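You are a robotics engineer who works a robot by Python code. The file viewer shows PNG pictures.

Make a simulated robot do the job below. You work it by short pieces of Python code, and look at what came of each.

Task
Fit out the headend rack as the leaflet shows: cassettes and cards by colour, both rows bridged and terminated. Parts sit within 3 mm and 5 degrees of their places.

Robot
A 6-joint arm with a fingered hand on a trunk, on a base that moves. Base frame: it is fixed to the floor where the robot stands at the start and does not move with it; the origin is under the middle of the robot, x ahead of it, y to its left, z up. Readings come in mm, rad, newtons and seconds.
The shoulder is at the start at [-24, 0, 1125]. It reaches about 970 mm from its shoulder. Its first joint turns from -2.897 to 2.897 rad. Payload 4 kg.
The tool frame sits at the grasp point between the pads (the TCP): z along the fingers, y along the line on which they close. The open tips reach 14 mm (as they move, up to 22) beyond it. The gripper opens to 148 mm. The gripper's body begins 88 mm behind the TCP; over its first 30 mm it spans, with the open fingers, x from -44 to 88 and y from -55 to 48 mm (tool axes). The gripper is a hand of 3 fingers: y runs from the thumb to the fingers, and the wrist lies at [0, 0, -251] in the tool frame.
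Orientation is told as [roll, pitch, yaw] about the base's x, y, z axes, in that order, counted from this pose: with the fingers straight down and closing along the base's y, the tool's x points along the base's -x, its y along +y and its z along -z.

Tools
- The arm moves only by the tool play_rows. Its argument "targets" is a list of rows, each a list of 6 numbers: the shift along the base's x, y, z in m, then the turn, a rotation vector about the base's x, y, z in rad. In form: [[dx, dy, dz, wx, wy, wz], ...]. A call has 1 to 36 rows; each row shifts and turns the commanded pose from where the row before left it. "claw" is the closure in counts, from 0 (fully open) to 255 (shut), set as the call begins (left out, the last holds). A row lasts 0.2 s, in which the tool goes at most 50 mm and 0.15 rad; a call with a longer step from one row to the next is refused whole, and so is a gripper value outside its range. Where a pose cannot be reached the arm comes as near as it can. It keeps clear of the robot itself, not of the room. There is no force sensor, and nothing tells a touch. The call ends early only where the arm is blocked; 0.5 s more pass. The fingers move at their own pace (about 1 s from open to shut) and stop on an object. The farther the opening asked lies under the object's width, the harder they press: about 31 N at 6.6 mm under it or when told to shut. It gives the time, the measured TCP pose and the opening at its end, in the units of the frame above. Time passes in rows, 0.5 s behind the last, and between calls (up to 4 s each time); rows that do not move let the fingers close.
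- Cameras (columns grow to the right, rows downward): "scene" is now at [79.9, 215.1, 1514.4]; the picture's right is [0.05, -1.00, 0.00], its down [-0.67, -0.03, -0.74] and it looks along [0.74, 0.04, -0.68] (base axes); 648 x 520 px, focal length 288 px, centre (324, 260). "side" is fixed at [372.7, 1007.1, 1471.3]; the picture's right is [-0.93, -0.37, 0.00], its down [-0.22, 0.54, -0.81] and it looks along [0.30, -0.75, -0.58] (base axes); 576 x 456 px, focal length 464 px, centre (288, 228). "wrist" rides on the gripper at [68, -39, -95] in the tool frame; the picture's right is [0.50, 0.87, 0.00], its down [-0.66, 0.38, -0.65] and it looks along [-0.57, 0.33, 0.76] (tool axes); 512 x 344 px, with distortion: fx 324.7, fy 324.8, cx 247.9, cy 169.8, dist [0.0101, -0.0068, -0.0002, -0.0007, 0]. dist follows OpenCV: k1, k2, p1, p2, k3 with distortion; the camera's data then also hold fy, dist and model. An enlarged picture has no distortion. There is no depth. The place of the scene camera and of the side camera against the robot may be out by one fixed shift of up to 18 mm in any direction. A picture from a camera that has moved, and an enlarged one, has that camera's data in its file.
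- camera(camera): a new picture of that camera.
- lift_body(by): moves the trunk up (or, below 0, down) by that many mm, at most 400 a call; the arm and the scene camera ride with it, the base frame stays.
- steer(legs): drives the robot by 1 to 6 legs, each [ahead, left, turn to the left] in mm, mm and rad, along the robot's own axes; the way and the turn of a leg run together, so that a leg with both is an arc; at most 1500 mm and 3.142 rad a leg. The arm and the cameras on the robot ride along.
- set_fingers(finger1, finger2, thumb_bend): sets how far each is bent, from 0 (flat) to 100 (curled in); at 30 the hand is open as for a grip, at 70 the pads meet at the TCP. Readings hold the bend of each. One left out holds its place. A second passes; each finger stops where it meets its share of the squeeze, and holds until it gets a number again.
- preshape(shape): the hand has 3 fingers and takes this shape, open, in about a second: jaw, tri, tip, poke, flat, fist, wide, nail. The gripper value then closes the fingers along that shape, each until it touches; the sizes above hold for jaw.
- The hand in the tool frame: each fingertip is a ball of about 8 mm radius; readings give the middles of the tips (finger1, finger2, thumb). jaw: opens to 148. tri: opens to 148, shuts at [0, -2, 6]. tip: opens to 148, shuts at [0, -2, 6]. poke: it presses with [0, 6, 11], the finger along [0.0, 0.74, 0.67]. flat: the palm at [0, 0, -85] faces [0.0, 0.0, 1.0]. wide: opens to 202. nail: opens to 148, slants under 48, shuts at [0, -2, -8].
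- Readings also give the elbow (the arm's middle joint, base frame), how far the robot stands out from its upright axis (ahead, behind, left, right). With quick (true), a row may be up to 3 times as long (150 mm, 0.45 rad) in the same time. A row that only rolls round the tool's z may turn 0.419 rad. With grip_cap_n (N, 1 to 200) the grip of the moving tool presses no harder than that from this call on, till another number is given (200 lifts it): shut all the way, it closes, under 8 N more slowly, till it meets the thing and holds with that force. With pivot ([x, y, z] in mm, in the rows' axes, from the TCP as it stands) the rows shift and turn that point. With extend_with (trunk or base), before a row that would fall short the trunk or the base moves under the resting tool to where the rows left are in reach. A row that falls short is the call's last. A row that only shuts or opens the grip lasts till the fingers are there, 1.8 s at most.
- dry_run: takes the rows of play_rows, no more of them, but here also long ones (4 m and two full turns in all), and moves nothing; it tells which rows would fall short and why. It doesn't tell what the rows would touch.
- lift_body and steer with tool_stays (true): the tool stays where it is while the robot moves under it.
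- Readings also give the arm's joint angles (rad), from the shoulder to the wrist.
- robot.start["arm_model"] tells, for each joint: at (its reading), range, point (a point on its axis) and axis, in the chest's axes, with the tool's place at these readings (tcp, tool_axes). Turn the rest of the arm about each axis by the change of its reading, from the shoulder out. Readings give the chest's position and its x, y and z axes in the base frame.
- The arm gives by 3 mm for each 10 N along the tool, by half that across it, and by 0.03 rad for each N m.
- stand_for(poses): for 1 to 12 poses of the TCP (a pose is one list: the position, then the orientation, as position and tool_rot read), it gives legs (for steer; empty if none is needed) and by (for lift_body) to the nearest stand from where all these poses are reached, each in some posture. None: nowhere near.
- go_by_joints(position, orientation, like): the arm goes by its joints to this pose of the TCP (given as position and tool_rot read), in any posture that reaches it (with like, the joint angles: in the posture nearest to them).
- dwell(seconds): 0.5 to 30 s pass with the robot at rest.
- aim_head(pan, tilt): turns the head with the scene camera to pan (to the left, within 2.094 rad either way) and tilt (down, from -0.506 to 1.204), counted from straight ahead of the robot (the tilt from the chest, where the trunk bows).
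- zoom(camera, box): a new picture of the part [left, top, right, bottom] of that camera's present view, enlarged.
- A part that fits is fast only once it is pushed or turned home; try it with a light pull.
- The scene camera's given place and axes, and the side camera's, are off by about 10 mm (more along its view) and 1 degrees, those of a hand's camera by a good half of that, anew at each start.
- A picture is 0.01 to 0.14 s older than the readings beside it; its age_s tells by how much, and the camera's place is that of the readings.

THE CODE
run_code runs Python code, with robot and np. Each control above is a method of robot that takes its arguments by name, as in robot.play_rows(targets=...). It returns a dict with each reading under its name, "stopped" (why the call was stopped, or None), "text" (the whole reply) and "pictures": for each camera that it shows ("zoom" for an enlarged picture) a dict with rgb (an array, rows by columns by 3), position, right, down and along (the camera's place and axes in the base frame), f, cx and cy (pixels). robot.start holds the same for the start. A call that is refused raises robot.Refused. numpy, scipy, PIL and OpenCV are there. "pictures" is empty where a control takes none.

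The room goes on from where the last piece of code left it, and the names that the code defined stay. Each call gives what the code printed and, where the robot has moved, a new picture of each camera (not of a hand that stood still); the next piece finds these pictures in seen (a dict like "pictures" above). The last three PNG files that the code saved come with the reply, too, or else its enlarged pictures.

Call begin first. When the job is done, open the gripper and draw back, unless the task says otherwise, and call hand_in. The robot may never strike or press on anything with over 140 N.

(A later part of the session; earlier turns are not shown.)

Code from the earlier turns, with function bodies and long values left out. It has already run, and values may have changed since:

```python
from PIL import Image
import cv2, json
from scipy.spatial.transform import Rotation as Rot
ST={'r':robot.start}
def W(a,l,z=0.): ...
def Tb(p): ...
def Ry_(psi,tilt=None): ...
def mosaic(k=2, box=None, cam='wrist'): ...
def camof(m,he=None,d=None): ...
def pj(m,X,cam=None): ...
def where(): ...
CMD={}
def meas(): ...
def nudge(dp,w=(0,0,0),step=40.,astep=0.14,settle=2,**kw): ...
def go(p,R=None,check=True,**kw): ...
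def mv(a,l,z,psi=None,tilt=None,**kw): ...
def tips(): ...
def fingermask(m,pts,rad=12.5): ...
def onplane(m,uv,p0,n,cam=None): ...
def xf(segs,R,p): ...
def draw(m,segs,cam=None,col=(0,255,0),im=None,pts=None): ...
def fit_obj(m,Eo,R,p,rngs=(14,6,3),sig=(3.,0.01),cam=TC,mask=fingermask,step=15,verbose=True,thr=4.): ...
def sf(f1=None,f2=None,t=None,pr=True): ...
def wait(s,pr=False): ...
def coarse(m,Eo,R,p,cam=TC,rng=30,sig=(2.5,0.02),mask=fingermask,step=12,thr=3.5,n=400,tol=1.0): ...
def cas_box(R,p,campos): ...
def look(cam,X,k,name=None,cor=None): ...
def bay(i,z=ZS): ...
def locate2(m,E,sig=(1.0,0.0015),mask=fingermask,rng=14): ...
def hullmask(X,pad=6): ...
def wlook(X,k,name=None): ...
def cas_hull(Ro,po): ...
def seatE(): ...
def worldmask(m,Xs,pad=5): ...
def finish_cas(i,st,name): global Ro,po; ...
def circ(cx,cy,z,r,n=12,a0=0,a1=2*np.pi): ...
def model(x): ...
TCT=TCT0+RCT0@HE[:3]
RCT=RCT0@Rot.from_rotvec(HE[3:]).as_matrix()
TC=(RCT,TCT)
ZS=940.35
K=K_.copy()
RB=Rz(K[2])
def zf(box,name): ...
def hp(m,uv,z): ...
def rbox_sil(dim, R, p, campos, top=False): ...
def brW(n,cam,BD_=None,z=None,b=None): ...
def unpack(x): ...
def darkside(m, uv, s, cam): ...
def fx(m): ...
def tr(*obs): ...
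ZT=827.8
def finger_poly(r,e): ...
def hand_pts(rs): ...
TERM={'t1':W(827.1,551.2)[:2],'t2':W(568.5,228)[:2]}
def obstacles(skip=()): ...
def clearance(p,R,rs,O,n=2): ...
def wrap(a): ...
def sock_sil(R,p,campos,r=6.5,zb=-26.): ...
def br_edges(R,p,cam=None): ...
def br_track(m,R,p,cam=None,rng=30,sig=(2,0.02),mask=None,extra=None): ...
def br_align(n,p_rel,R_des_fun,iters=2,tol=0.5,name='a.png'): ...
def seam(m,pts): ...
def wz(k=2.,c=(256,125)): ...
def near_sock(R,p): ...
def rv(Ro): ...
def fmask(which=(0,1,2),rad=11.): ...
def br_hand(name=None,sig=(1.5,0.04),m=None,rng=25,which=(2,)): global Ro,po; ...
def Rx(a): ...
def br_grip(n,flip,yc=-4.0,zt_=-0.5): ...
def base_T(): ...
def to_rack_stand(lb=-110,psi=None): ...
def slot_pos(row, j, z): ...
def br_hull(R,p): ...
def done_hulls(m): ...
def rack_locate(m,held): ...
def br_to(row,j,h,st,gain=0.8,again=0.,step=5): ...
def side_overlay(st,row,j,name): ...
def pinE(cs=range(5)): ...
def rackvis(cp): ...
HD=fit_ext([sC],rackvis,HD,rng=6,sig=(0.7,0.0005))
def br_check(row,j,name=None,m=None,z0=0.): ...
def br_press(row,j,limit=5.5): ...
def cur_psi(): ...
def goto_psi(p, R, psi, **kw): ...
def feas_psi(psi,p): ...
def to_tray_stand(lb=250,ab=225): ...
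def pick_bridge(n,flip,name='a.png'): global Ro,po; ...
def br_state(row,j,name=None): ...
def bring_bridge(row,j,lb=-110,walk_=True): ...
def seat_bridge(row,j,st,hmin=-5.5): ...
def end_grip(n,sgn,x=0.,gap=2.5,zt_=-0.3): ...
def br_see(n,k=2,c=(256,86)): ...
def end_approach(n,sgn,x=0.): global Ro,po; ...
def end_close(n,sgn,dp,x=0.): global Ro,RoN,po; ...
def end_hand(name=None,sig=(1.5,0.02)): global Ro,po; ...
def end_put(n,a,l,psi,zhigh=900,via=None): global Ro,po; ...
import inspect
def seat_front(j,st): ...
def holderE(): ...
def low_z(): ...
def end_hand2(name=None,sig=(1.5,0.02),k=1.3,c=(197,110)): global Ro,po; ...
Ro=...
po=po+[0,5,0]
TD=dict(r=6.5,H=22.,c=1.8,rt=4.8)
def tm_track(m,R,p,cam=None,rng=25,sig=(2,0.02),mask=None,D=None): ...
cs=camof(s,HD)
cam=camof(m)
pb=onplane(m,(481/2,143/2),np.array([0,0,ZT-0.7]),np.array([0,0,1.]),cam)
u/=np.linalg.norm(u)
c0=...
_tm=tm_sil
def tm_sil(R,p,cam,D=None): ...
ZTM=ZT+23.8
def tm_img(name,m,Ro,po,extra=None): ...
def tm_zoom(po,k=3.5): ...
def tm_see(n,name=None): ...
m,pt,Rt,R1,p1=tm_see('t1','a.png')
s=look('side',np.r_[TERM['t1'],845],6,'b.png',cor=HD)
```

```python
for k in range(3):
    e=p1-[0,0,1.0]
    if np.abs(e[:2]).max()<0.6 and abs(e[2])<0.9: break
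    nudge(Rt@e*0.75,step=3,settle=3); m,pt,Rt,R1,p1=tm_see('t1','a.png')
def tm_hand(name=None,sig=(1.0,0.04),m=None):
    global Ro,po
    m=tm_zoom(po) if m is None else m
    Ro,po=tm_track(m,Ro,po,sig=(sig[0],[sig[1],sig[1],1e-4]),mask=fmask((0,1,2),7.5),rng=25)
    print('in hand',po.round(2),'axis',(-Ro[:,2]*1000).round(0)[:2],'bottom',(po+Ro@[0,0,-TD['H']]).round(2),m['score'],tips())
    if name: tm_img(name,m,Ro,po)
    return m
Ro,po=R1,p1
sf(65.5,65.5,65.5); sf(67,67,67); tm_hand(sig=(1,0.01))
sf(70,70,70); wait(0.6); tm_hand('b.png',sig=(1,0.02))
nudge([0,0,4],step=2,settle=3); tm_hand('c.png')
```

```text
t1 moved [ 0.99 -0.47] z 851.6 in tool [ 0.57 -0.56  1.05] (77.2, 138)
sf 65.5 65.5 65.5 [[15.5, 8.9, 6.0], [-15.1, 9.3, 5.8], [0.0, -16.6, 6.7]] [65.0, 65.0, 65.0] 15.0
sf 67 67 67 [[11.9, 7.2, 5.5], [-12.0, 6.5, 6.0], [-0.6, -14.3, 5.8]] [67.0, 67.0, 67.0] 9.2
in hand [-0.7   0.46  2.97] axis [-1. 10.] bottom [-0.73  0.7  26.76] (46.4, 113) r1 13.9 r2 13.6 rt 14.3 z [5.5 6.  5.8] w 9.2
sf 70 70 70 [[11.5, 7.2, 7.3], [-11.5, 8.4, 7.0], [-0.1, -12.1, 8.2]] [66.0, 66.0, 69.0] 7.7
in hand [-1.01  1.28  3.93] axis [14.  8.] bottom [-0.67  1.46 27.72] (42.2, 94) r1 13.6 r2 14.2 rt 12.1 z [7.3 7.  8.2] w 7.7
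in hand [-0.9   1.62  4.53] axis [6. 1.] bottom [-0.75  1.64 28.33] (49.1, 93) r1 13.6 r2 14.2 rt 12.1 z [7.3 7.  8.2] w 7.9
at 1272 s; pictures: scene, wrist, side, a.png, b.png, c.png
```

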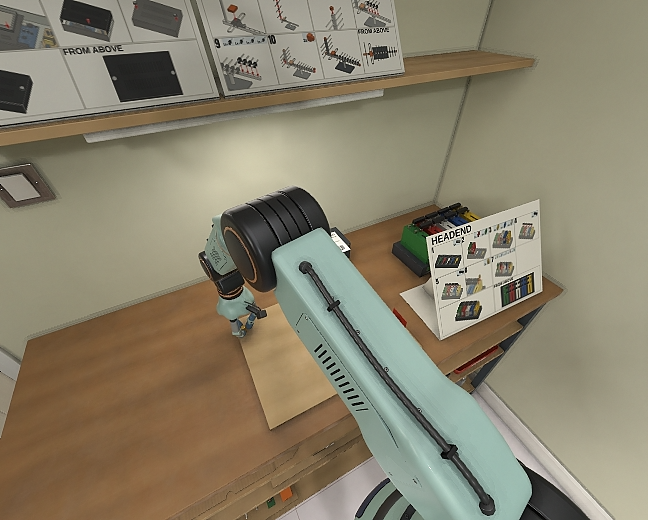

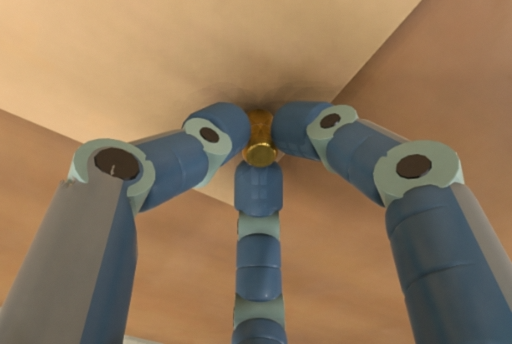

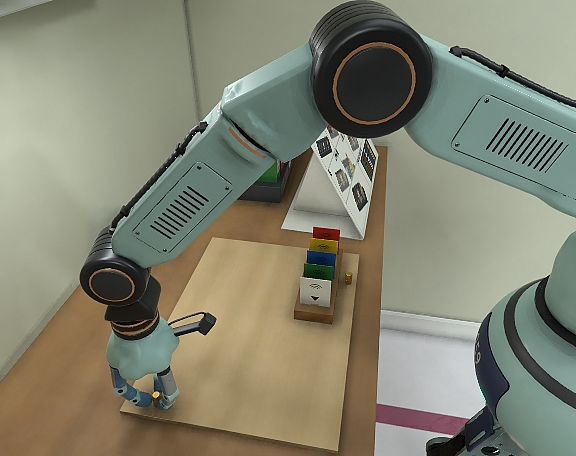

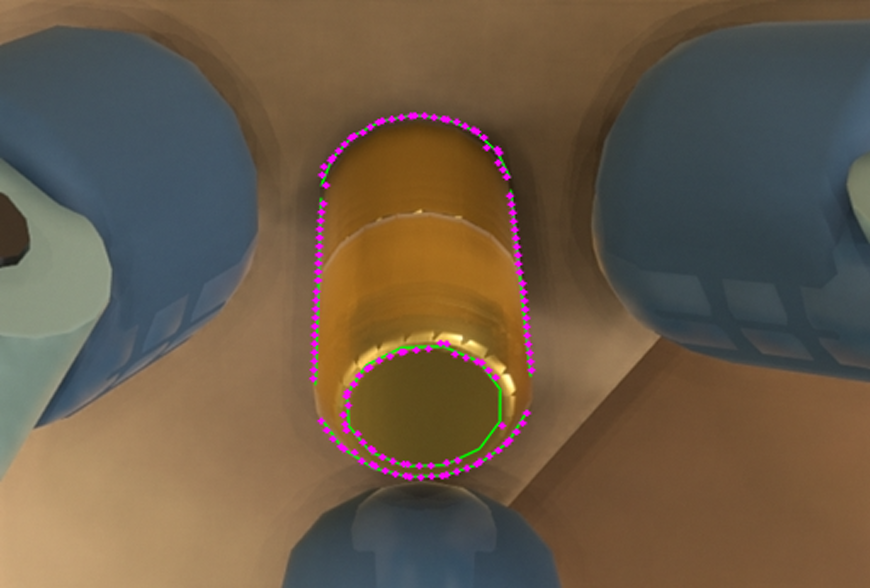

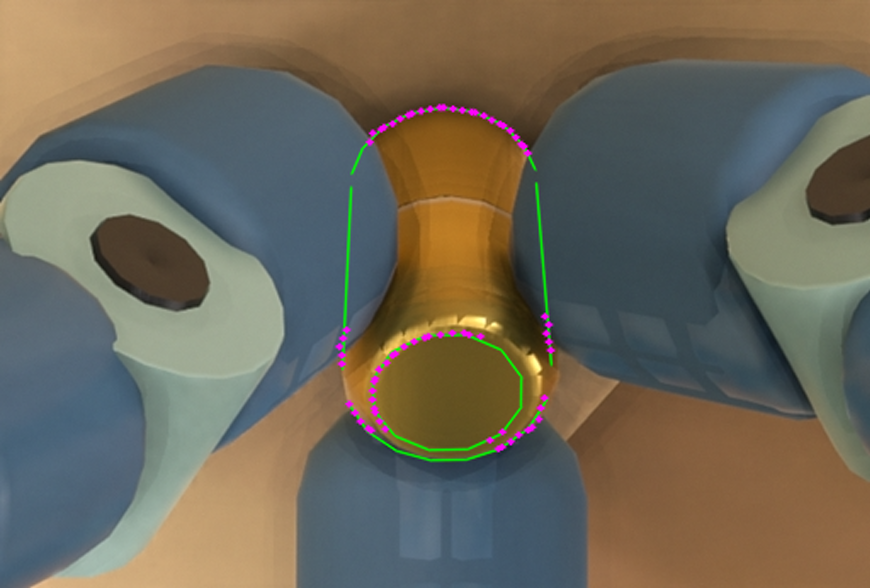

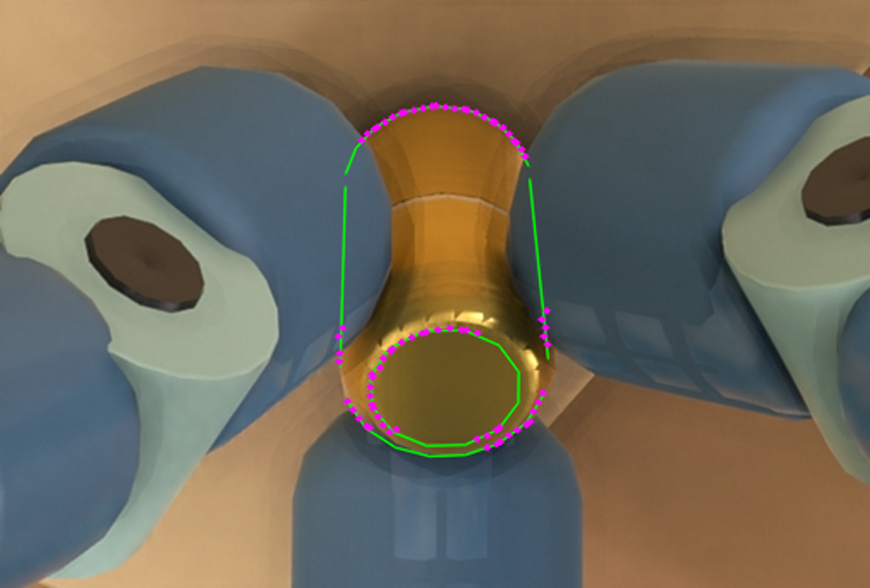

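```python
pt,Rt=meas(); print('bottom over tray',(pt+Rt@(po+Ro@[0,0,-TD['H']]))[2]-ZT, 'tcp',pt[2])
s=look('side',np.r_[TERM['t1'],845],6,cor=HD)
Image.fromarray(cv2.resize(s['rgb'][120:340,180:400],None,fx=3.5,fy=3.5,interpolation=cv2.INTER_CUBIC)).save('a.png')
wait(3); tm_hand()
nudge([0,0,2],step=2,settle=3); tm_hand('b.png')
pt,Rt=meas(); print('bottom over tray',(pt+Rt@(po+Ro@[0,0,-TD['H']]))[2]-ZT, 'tcp',pt[2])
s=look('side',np.r_[TERM['t1'],845],6,cor=HD)
Image.fromarray(cv2.resize(s['rgb'][120:340,180:400],None,fx=3.5,fy=3.5,interpolation=cv2.INTER_CUBIC)).save('c.png')
```

```text
bottom over tray 0.36127678173045297 tcp 856.4833802013591
in hand [-0.98  1.65  4.63] axis [8. 1.] bottom [-0.79  1.68 28.43] (48.2, 92) r1 13.6 r2 14.2 rt 12.1 z [7.3 7.  8.2] w 7.9
in hand [0.36 1.54 3.65] axis [-34. -10.] bottom [-0.45  1.3  27.43] (48.3, 95) r1 13.6 r2 14.2 rt 12.1 z [7.3 7.  8.2] w 7.9
bottom over tray 3.1115196565187944 tcp 858.3400420475975
at 1276 s; pictures: scene, wrist, side, a.png, b.png, c.png
```

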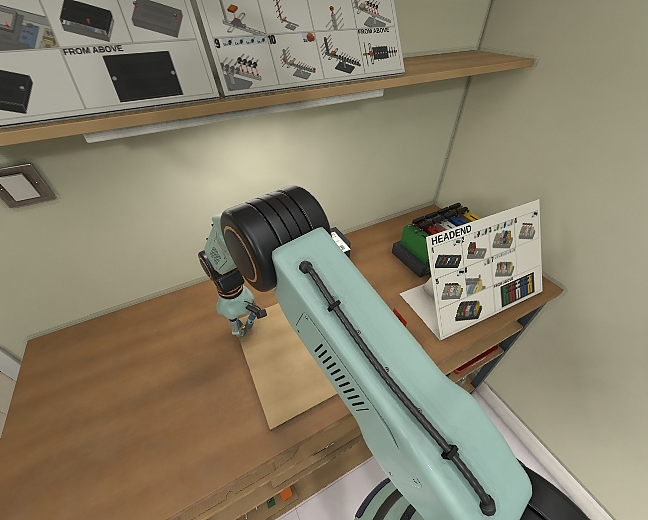

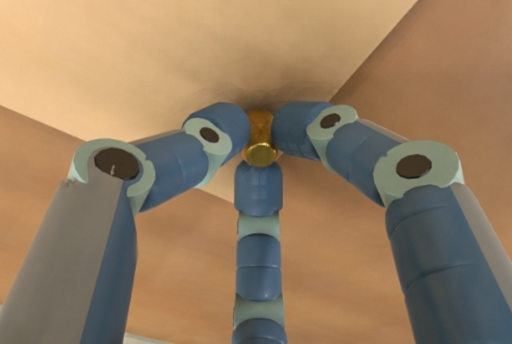

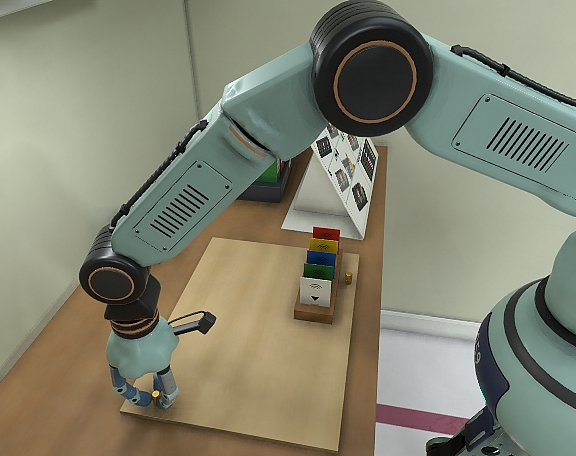

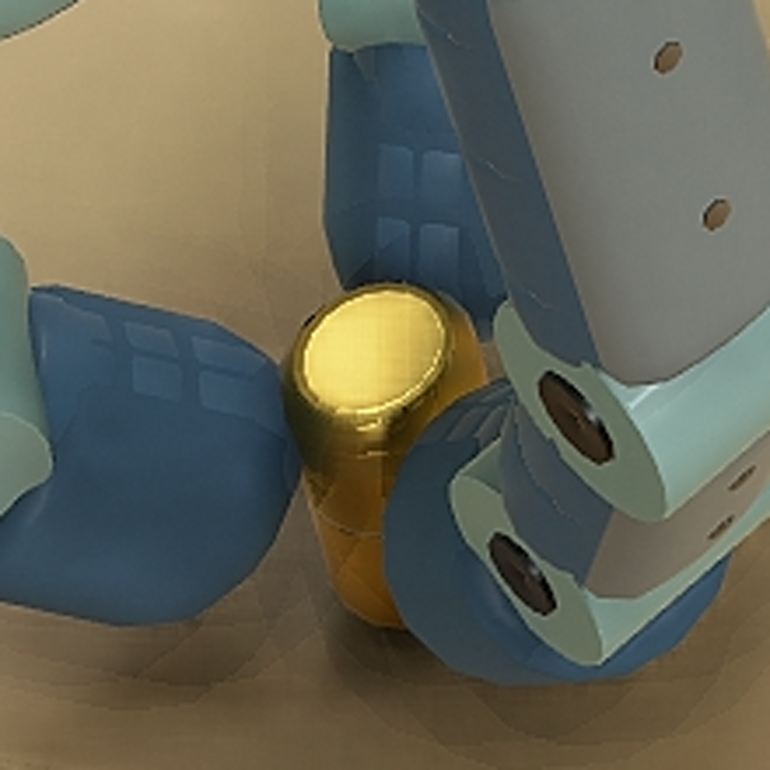

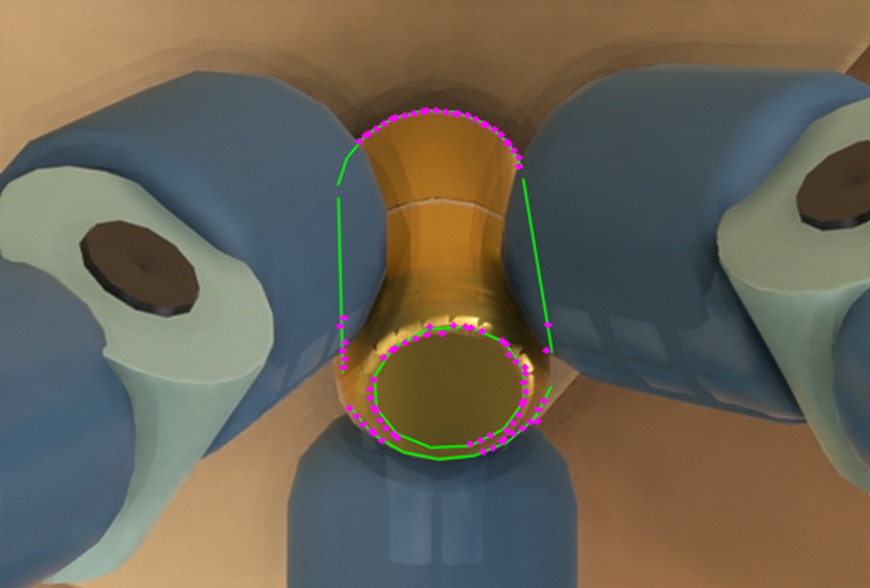

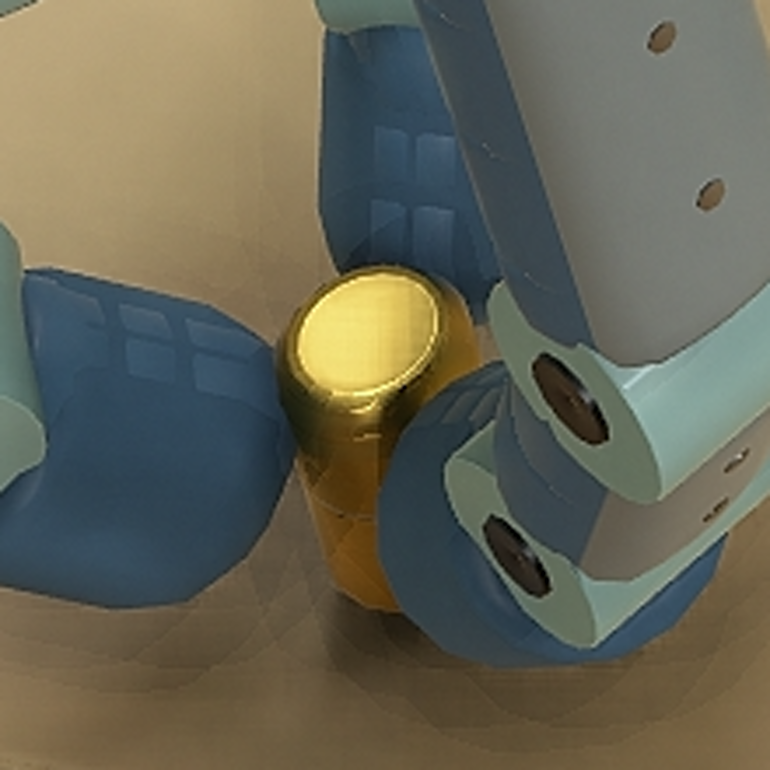

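```python
def tm_ref(): return wz(3.5,(260,140))
def tm_slip(a,b):
    # shift (mm) of top ring and of the seam/bottom between two in-hand pictures
    out=[]
    for X,hw,hh in ((po,42,42),(po+Ro@[0,0,-12]+[5.9,-3.4,0],26,14)):
        u,v=pj(a,X,TC)[0].astype(int)
        A=cv2.cvtColor(a['rgb'],cv2.COLOR_RGB2GRAY).astype(np.float32);B=cv2.cvtColor(b['rgb'],cv2.COLOR_RGB2GRAY).astype(np.float32)
        hp_=lambda I: cv2.GaussianBlur(I,(0,0),1.0)-cv2.GaussianBlur(I,(0,0),4)
        T=hp_(A)[v-hh:v+hh,u-hw:u+hw]; S=hp_(B)[v-hh-25:v+hh+25,u-hw-25:u+hw+25]
        r=cv2.matchTemplate(S,T,cv2.TM_CCOEFF_NORMED); iy,ix=np.unravel_index(r.argmax(),r.shape)
        out.append((round((ix-25)/9.3,2),round((iy-25)/9.3,2),round(float(r.max()),2)))
    return out
REF=tm_ref()
nudge([0,0,1.5],step=2,settle=0)
for d in ((-40,-30,0),(0,-50,0),(-30,0,0)): nudge(W(*d),step=25,settle=1)
wait(4); b=tm_ref(); print(tm_slip(REF,b))
Image.fromarray(np.hstack([REF['rgb'][:,130:390],b['rgb'][:,130:390]])).resize((1040,692)).save('a.png')
tm_hand(m=b)
```

```text
[(np.float64(0.0), np.float64(0.11), 0.75), (np.float64(0.0), np.float64(0.0), 0.91)]
in hand [-0.23  1.49  3.63] axis [-7. -7.] bottom [-0.39  1.32 27.43] (57.9, 92) r1 13.6 r2 14.2 rt 12.1 z [7.3 7.  8.2] w 7.9
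at 1285 s; pictures: scene, wrist, side, a.png
```

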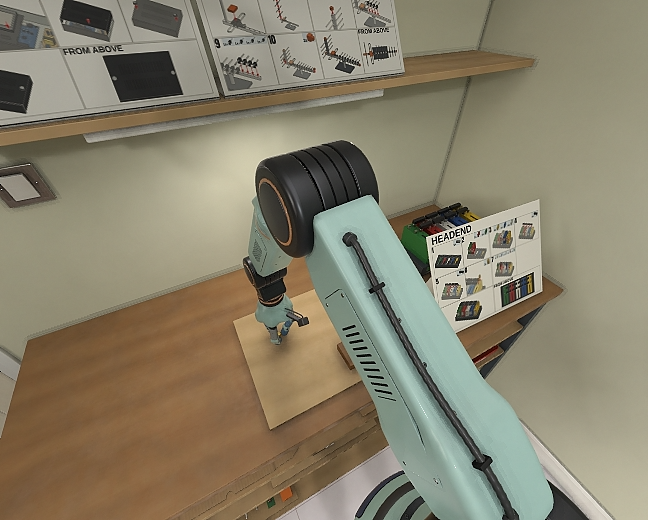

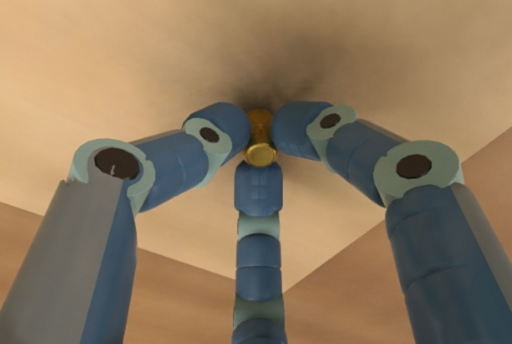

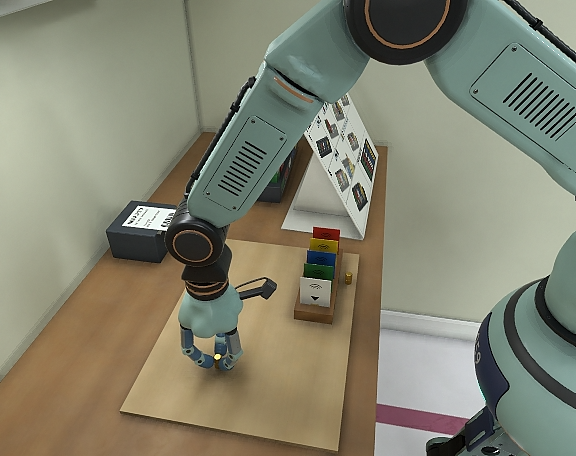

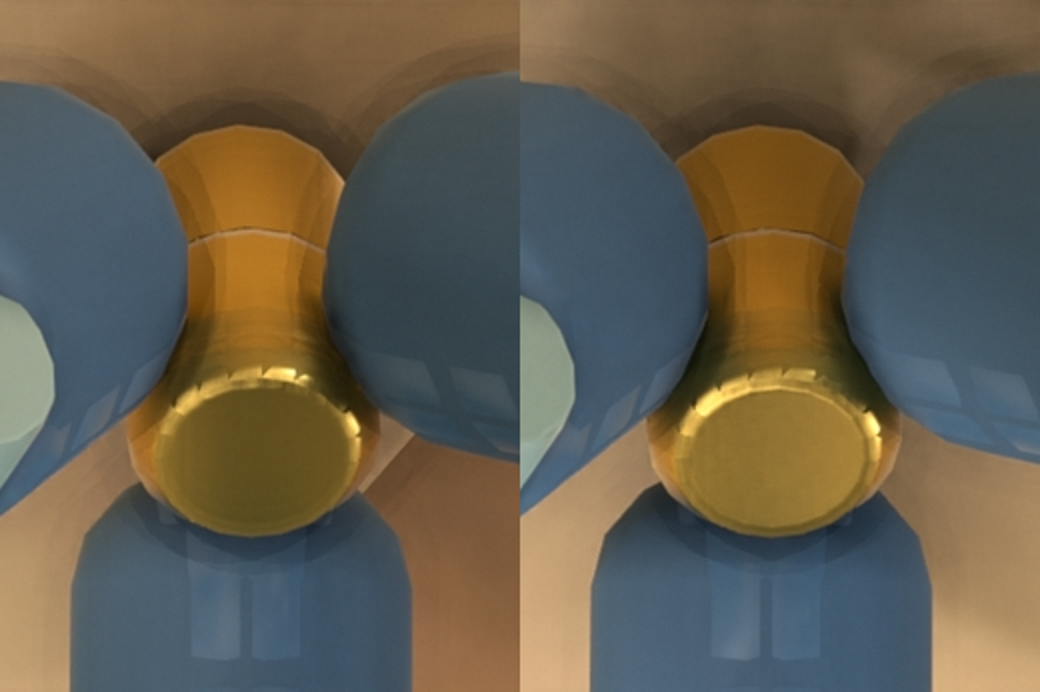

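```python
po=np.array([-0.25,1.45,3.6]); Ro=Rot.from_rotvec([0.007,-0.007,0]).as_matrix()@np.diag([1.,-1,-1]); print((-Ro[:,2]*1000).round(0))
del TERM['t1']
def pin_pos(row,z): return bay(4,z)+RB@[[48.,16.][row],-11,0]
to_rack_stand(-150,0.035)
print([l for l in ST['r']['text'].split('\n') if 'stand' in l][:2])
RT=Ry_(0.035)
mv(840,110,1020,0.035,step=30,settle=3); b=tm_ref(); print(tm_slip(REF,b))
tgt=pin_pos(0,ZS+10+27.4)
print(Tb(tgt), robot.dry_run(targets=[list(map(float,list((tgt-[0,0,10]-CMD['p'])/1000)+[0,0,0]))])['text'])
```

```text
[  -7.   -7. 1000.]
base [ 235.931 -155.451] 0.189 t 1295.5
['stands out: [541.0, 260.0, 433.0, 260.0]']
[(np.float64(0.43), np.float64(0.86), 0.18), (np.float64(0.11), np.float64(0.11), 0.81)]
[ 896.123 -324.026  977.75 ] every row is in reach
fingertips at the last pose, as now bent (base frame): [[926.0, -149.0, 961.0], [950.0, -143.0, 962.0], [942.0, -165.0, 961.0]]
at 1299 s; pictures: scene, wrist, side, 2491_zoom.png
```

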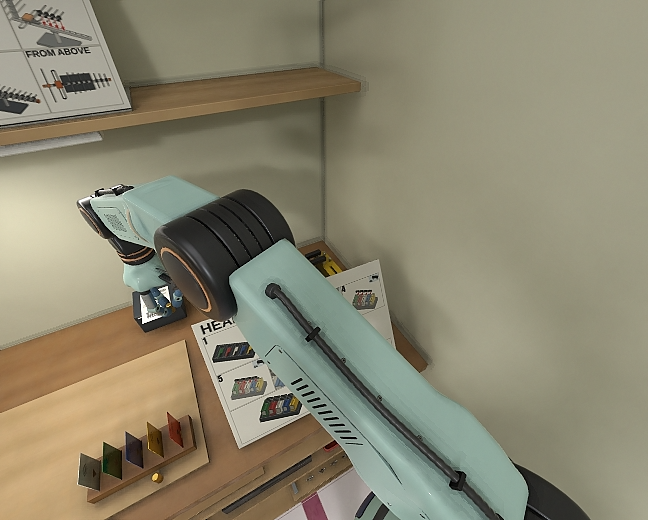

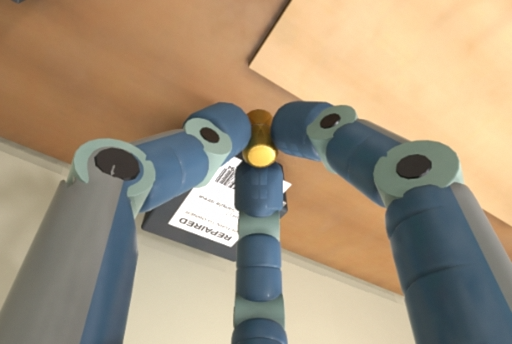

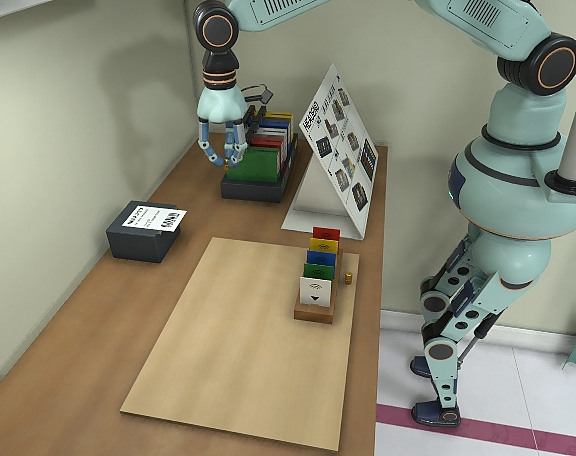

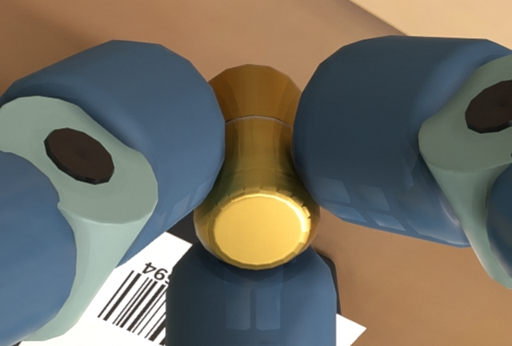

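```python
def tm_bot(): return po+Ro@[0,0,-TD['H']]
def tm_hull(R,p): return np.array([R@np.array([7*np.cos(a),7*np.sin(a),z])+p for a in np.linspace(0,6.28,10) for z in (0,-24)])
TDONE=[]
def rack_locate2(m,held):
    hm=hullmask(held) if held is not None else fingermask; hs=done_hulls(m)+worldmask(m,[tm_hull(np.eye(3),pin_pos(r,ZS+24)) for r in TDONE]+[tm_hull(np.eye(3),pin_pos(r,ZS+24))*[1,1,0.45]+[0,0,ZS*0.55] for r in (0,1)])
    def mask(m,pts):
        b=hm(m,pts)|fmask((0,1,2),13)(m,pts)
        for h in hs: b|=np.array([cv2.pointPolygonTest(h,(float(u),float(v)),True)>-4 for u,v in pts],bool)
        return b
    return locate2(m,seatE(),mask=mask)
def pin_model(row): 
    c=pin_pos(row,ZS); return xf(circ(0,0,10,3.3,10)+circ(0,0,0,4.5,12),np.eye(3),c)
go(pin_pos(0,1020),RT,step=30); go(pin_pos(0,ZS+10+20)-RT@tm_bot(),RT,step=10,settle=4)
m=mosaic(2); pt0,Rt0=meas(); pt,Rt=rack_locate2(m,tm_hull(Ro,po)); print(m['score'],m['d'].round(3))
print('bottom rel pin top',(RB.T@(pt+Rt@tm_bot()-pin_pos(0,ZS+10))).round(2),(RB.T@(pt0+Rt0@tm_bot()-pin_pos(0,ZS+10))).round(2))
cam=camof(m,None,m['d'])
Image.fromarray(draw(m,seatE()+pin_model(0)+pin_model(1),cam,pts=m['pts'])).save('a.png')
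s=look('side',pin_pos(0,965),6,cor=HD); Image.fromarray(cv2.resize(s['rgb'][130:330,180:400],None,fx=4,fy=4,interpolation=cv2.INTER_CUBIC)).save('b.png')
where()
```

```text
Traceback (most recent call last):
  File "code129", line 15, in <module>
    m=mosaic(2); pt0,Rt0=meas(); pt,Rt=rack_locate2(m,tm_hull(Ro,po)); print(m['score'],m['d'].round(3))
                                       ~~~~~~~~~~~~^^^^^^^^^^^^^^^^^^
  File "code129", line 11, in rack_locate2
    return locate2(m,seatE(),mask=mask)
                     ~~~~~^^
  File "code46", line 3, in seatE
    def seatE(): return sum([xf(cas_edges(D),RB,bay(i,ZS)) for i in SEAT.values()],[])
                                ~~~~~~~~~^^^
  File "code31", line 36, in cas_edges
    def cas_edges(D): return rectc(-D[0]/2,D[0]/2,-D[1]/2,D[1]/2,0)+rectc(D[2],D[3],-D[4]/2,D[4]/2,0,False)
                                    ~^^^
KeyError: 0
at 1304 s; pictures: scene, wrist, side, 2499_zoom.png, 2500_zoom.png, 2501_zoom.png
```

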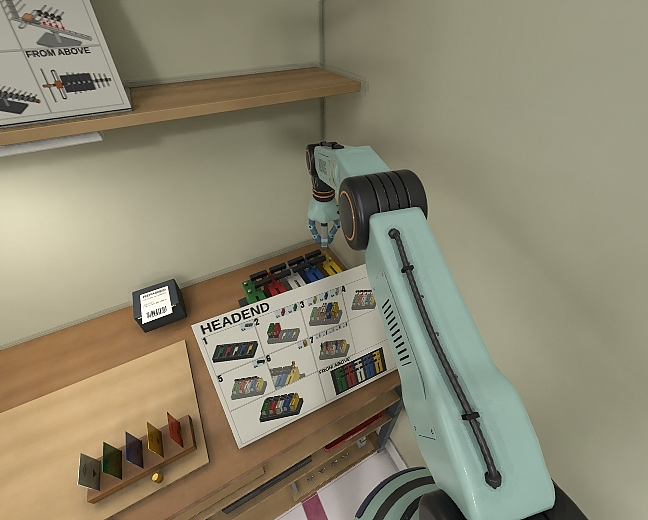

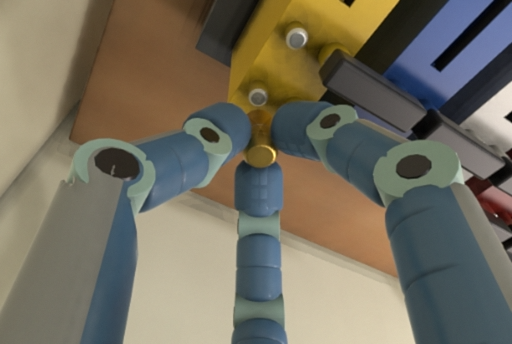

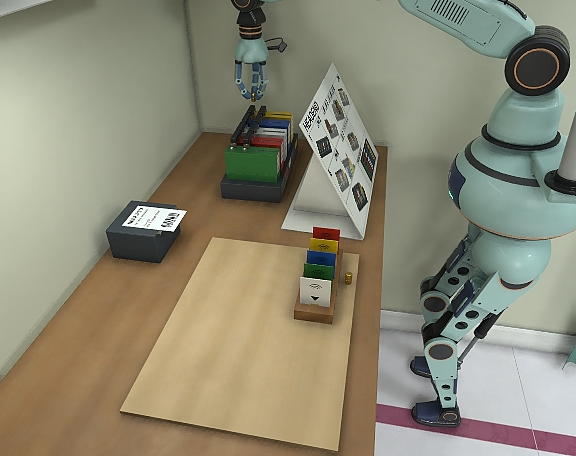

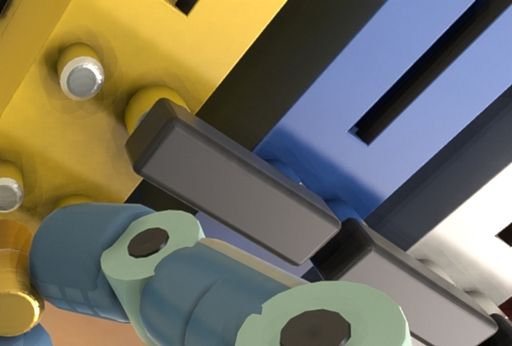

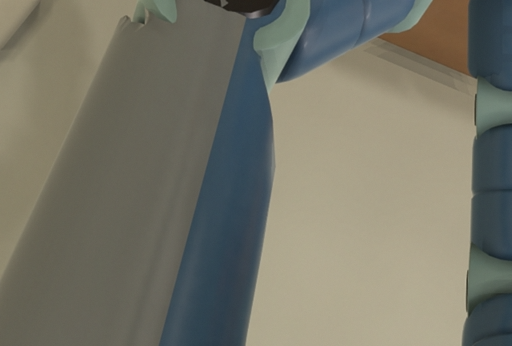

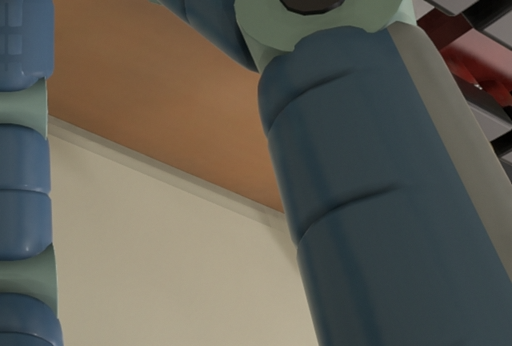

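```python
import linecache,re
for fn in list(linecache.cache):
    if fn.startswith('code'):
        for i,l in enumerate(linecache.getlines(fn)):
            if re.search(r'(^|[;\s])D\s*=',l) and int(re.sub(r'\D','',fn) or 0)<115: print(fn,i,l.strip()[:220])
for k_,v in list(globals().items()):
    if isinstance(v,(np.ndarray,list,tuple)):
        try:
            a=np.array(v,float).ravel()
            if 4<=a.size<=40 and np.any(np.abs(a+62)<0.6): print(k_,a.round(2))
        except Exception: pass
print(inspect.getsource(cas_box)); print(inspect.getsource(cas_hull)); print(K)
```

```text
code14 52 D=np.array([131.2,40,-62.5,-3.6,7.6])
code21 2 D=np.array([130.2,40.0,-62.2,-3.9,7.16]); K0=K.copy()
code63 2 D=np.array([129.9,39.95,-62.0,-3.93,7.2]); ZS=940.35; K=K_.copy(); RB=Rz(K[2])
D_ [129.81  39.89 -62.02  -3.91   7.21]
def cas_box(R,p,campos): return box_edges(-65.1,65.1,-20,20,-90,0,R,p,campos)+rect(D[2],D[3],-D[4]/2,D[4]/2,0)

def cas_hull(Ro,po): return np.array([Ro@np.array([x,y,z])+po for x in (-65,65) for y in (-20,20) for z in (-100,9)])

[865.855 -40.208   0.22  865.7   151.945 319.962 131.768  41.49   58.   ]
at 1304 s; pictures: none, as the robot has not moved
```

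```python
D=np.array([129.9,39.95,-62.0,-3.93,7.2])
m=mosaic(2); pt0,Rt0=meas(); pt,Rt=rack_locate2(m,tm_hull(Ro,po)); print(m['score'],m['d'].round(3))
print('bottom rel pin top',(RB.T@(pt+Rt@tm_bot()-pin_pos(0,ZS+10))).round(2),(RB.T@(pt0+Rt0@tm_bot()-pin_pos(0,ZS+10))).round(2))
cam=camof(m,None,m['d'])
Image.fromarray(draw(m,seatE()+pin_model(0)+pin_model(1),cam,pts=m['pts'])).save('a.png')
s=look('side',pin_pos(0,965),6,cor=HD); Image.fromarray(cv2.resize(s['rgb'][130:330,180:400],None,fx=4,fy=4,interpolation=cv2.INTER_CUBIC)).save('b.png')
z=wlook(pin_pos(0,950)+RB@[-12,0,0],4); Image.fromarray(cv2.resize(draw(z,seatE()+pin_model(0)+pin_model(1),camof(z,None,m['d'])),None,fx=2,fy=2,interpolation=cv2.INTER_CUBIC)).save('c.png')
where()
```

```text
(102.5, 121) [ 0.72   0.826 -0.524 -0.001 -0.     0.   ]
bottom rel pin top [ 0.69 -0.03 21.18] [-0.48 -0.69 21.83]
T [ 895.  -326.   999.7] rpy [-0.004 -0.001  0.033] w 7.8 q [0.253, 0.997, 0.0, 0.815, 0.014, 1.262, -1.857] t 1304.3
at 1304 s; pictures: a.png, b.png, c.png
```

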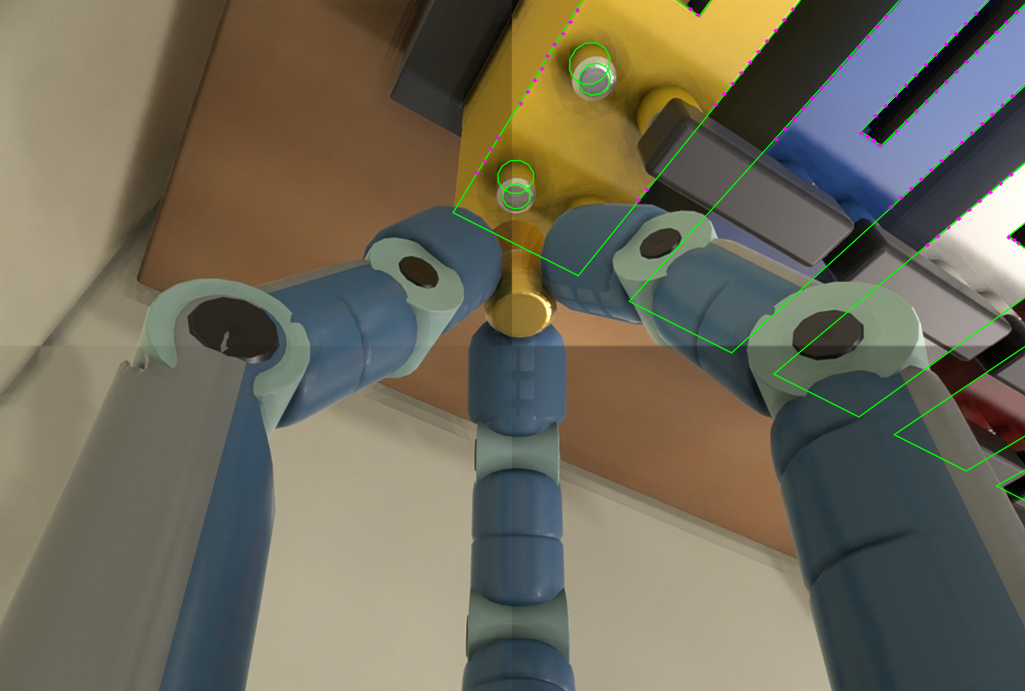

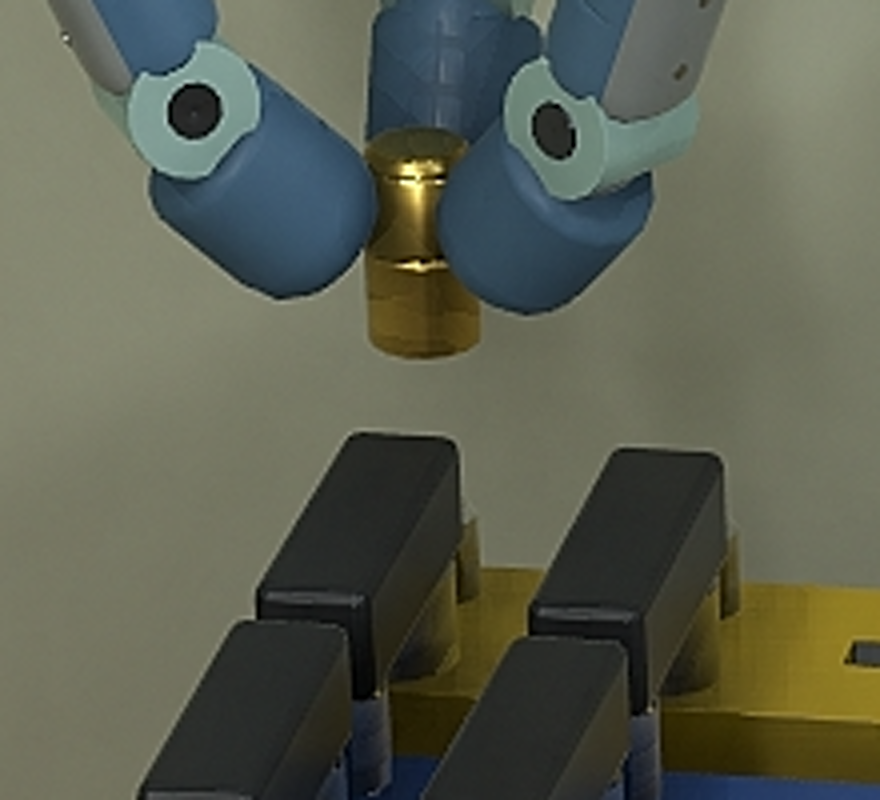

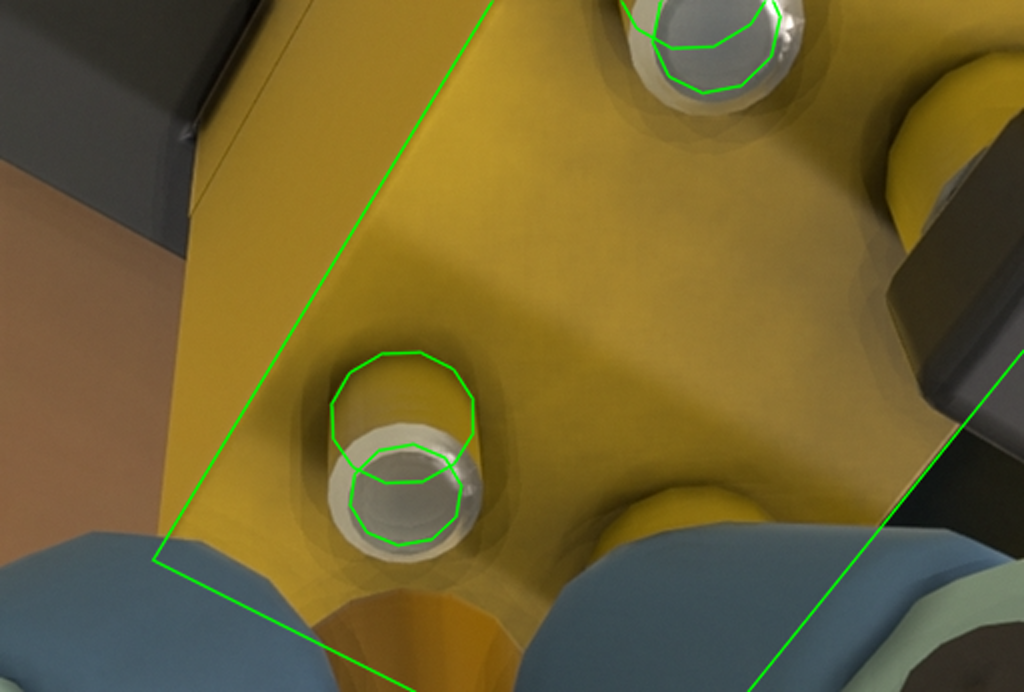

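```python
def tm_state(row,name=None):
    m=mosaic(2); pt,Rt=rack_locate2(m,tm_hull(Ro,po)); sl=tm_slip(REF,tm_ref())[1]
    e=RB.T@(pt+Rt@tm_bot()-pin_pos(row,ZS+10)); ax=RB.T@(Rt@Ro[:,2])
    print('bottom',e.round(2),'axis',(ax[:2]*1000).round(0),'give',(RB.T@(pt-CMD['p'])).round(1),m['score'],'slip',[float(x) for x in sl],tips())
    if name:
        cam=camof(m,None,m['d']); z=wlook(pin_pos(row,958),3); cz=camof(z,None,m['d'])
        Image.fromarray(cv2.resize(draw(z,xf(tm_sil(Ro,po,TC),Ro,po),TC,col=(255,0,255),im=draw(z,seatE()+pin_model(row),cz)),None,fx=2,fy=2,interpolation=cv2.INTER_CUBIC)).save(name)
    return dict(e=e,ax=ax,pt=pt,Rt=Rt,slip=float(np.hypot(sl[0],sl[1])),give=(pt-CMD['p'])[2],sc=m['score'])
def tm_to(h,st,gain=0.6,again=0.,step=4):
    w=RB@np.cross(st['ax'],[0,0,1])*again; db=RB@np.r_[-st['e'][:2]*gain,h-st['e'][2]]
    nudge(db-np.cross(w,st['Rt']@tm_bot()),w,step=step,settle=3)
def tm_side(row,name):
    s=look('side',pin_pos(row,965),6,cor=HD); Image.fromarray(cv2.resize(s['rgb'][130:330,180:400],None,fx=4,fy=4,interpolation=cv2.INTER_CUBIC)).save(name)
st=tm_state(0); tm_to(9,st,again=0.7); st=tm_state(0)
for k in range(4):
    tm_to(3,st); st=tm_state(0,'a.png')
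    if np.abs(st['e'][:2]).max()<0.6: break
tm_side(0,'b.png')
```

```text
bottom [ 0.69 -0.07 21.23] axis [-7. 11.] give [0.7 0.1 1.2] (102.2, 121) slip [0.0, 0.11, 0.66] r1 13.6 r2 14.2 rt 12.1 z [7.3 7.  8.2] w 7.8
bottom [-0.06  0.95  8.72] axis [-4. -1.] give [0.3 0.9 1. ] (99.6, 123) slip [0.0, 0.22, 0.59] r1 13.6 r2 14.2 rt 12.1 z [7.3 7.  8.2] w 7.8
bottom [ 0.01 -0.74  3.8 ] axis [-3.  1.] give [ 0.3 -0.2  1.8] (102.1, 120) slip [0.0, 0.22, 0.52] r1 13.6 r2 14.2 rt 12.1 z [7.3 7.  8.2] w 7.8
bottom [0.54 0.48 1.66] axis [-4. -1.] give [0.9 0.6 0.4] (92.8, 111) slip [0.0, 0.22, 0.54] r1 13.6 r2 14.2 rt 12.1 z [7.3 7.  8.2] w 7.8
at 1309 s; pictures: scene, wrist, side, a.png, b.png
```

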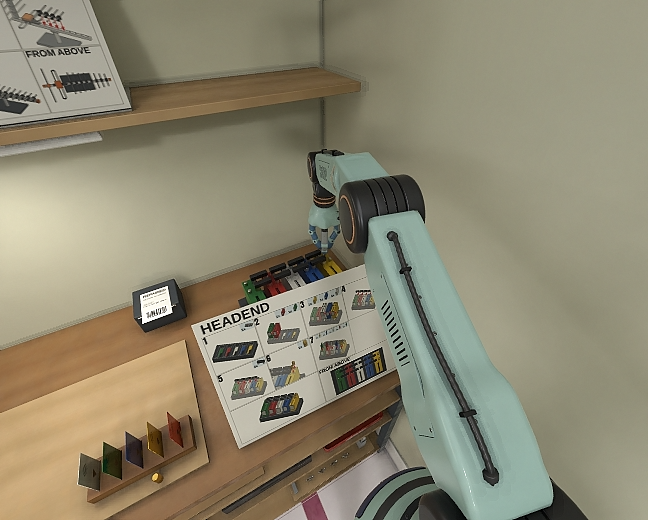

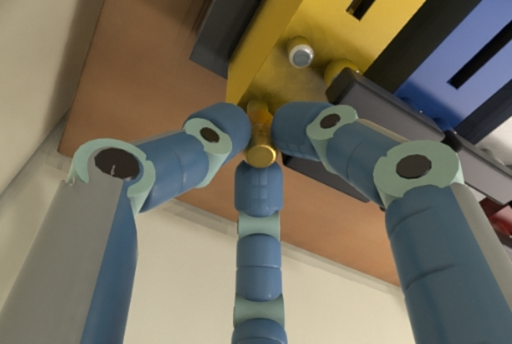

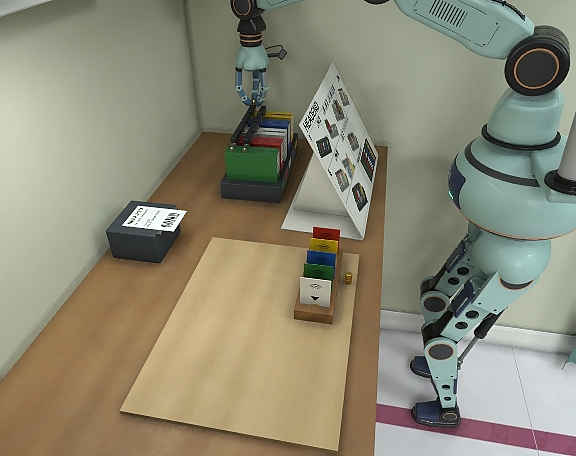

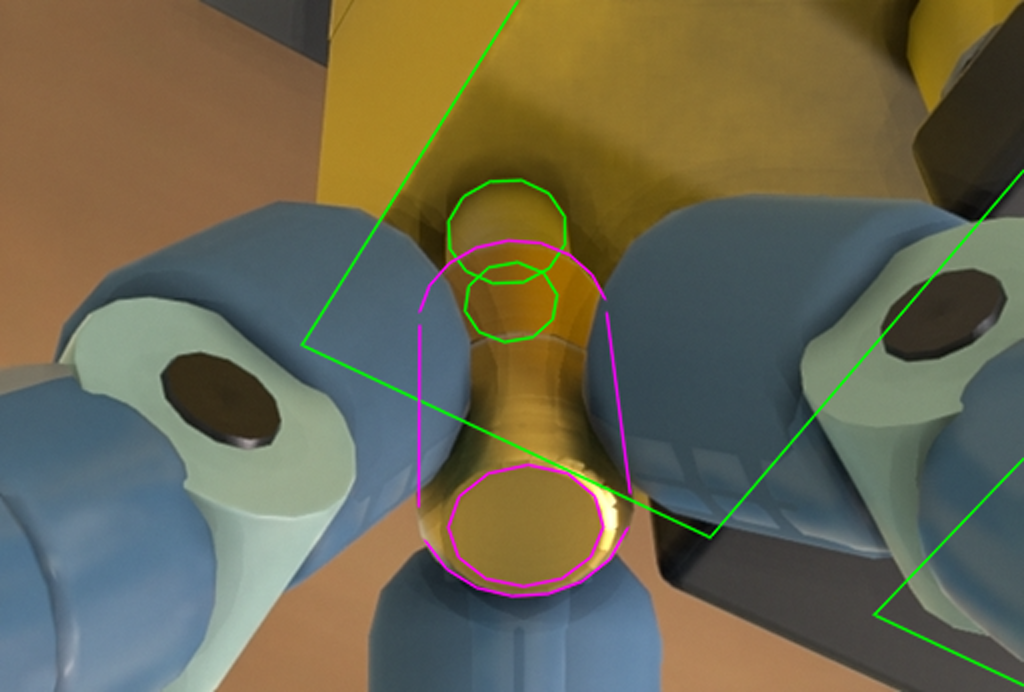

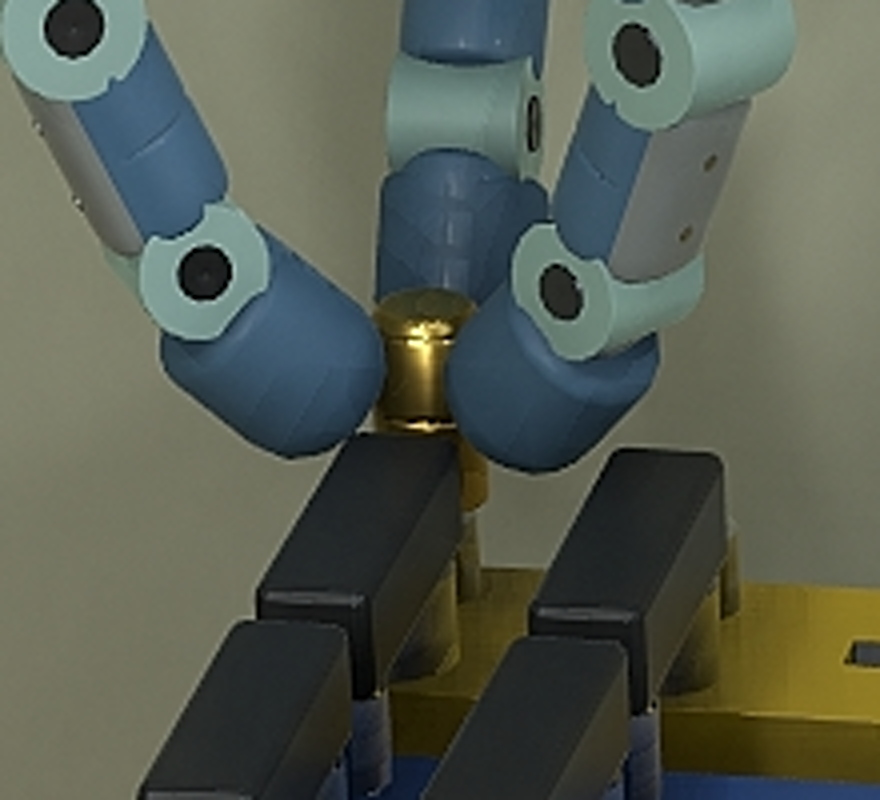

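```python
g0=st['give']
for h in (-0.5,-2.3,-4.0):
    tm_to(h,st,gain=0.4,step=2); st=tm_state(0,'a.png')
    if st['slip']>0.7 or st['give']-g0>1.6: print('stop'); break
tm_side(0,'b.png')
```

```text
bottom [ 0.6   0.45 -0.76] axis [-4. -1.] give [1.2 0.7 0.2] (95.7, 113) slip [0.0, 0.11, 0.59] r1 13.6 r2 14.2 rt 12.1 z [7.3 7.  8.2] w 7.8
bottom [ 0.64 -1.27 -2.12] axis [-5.  0.] give [ 1.4 -0.8  0.3] (91.5, 110) slip [0.11, 0.22, 0.62] r1 13.6 r2 14.2 rt 12.1 z [7.3 7.  8.2] w 7.8
bottom [-0.05 -0.8  -4.24] axis [-5. -1.] give [ 1.  -0.9  0.1] (96.6, 115) slip [0.11, 0.22, 0.62] r1 13.6 r2 14.2 rt 12.1 z [7.3 7.  8.2] w 7.8
at 1313 s; pictures: scene, wrist, side, a.png, b.png
```

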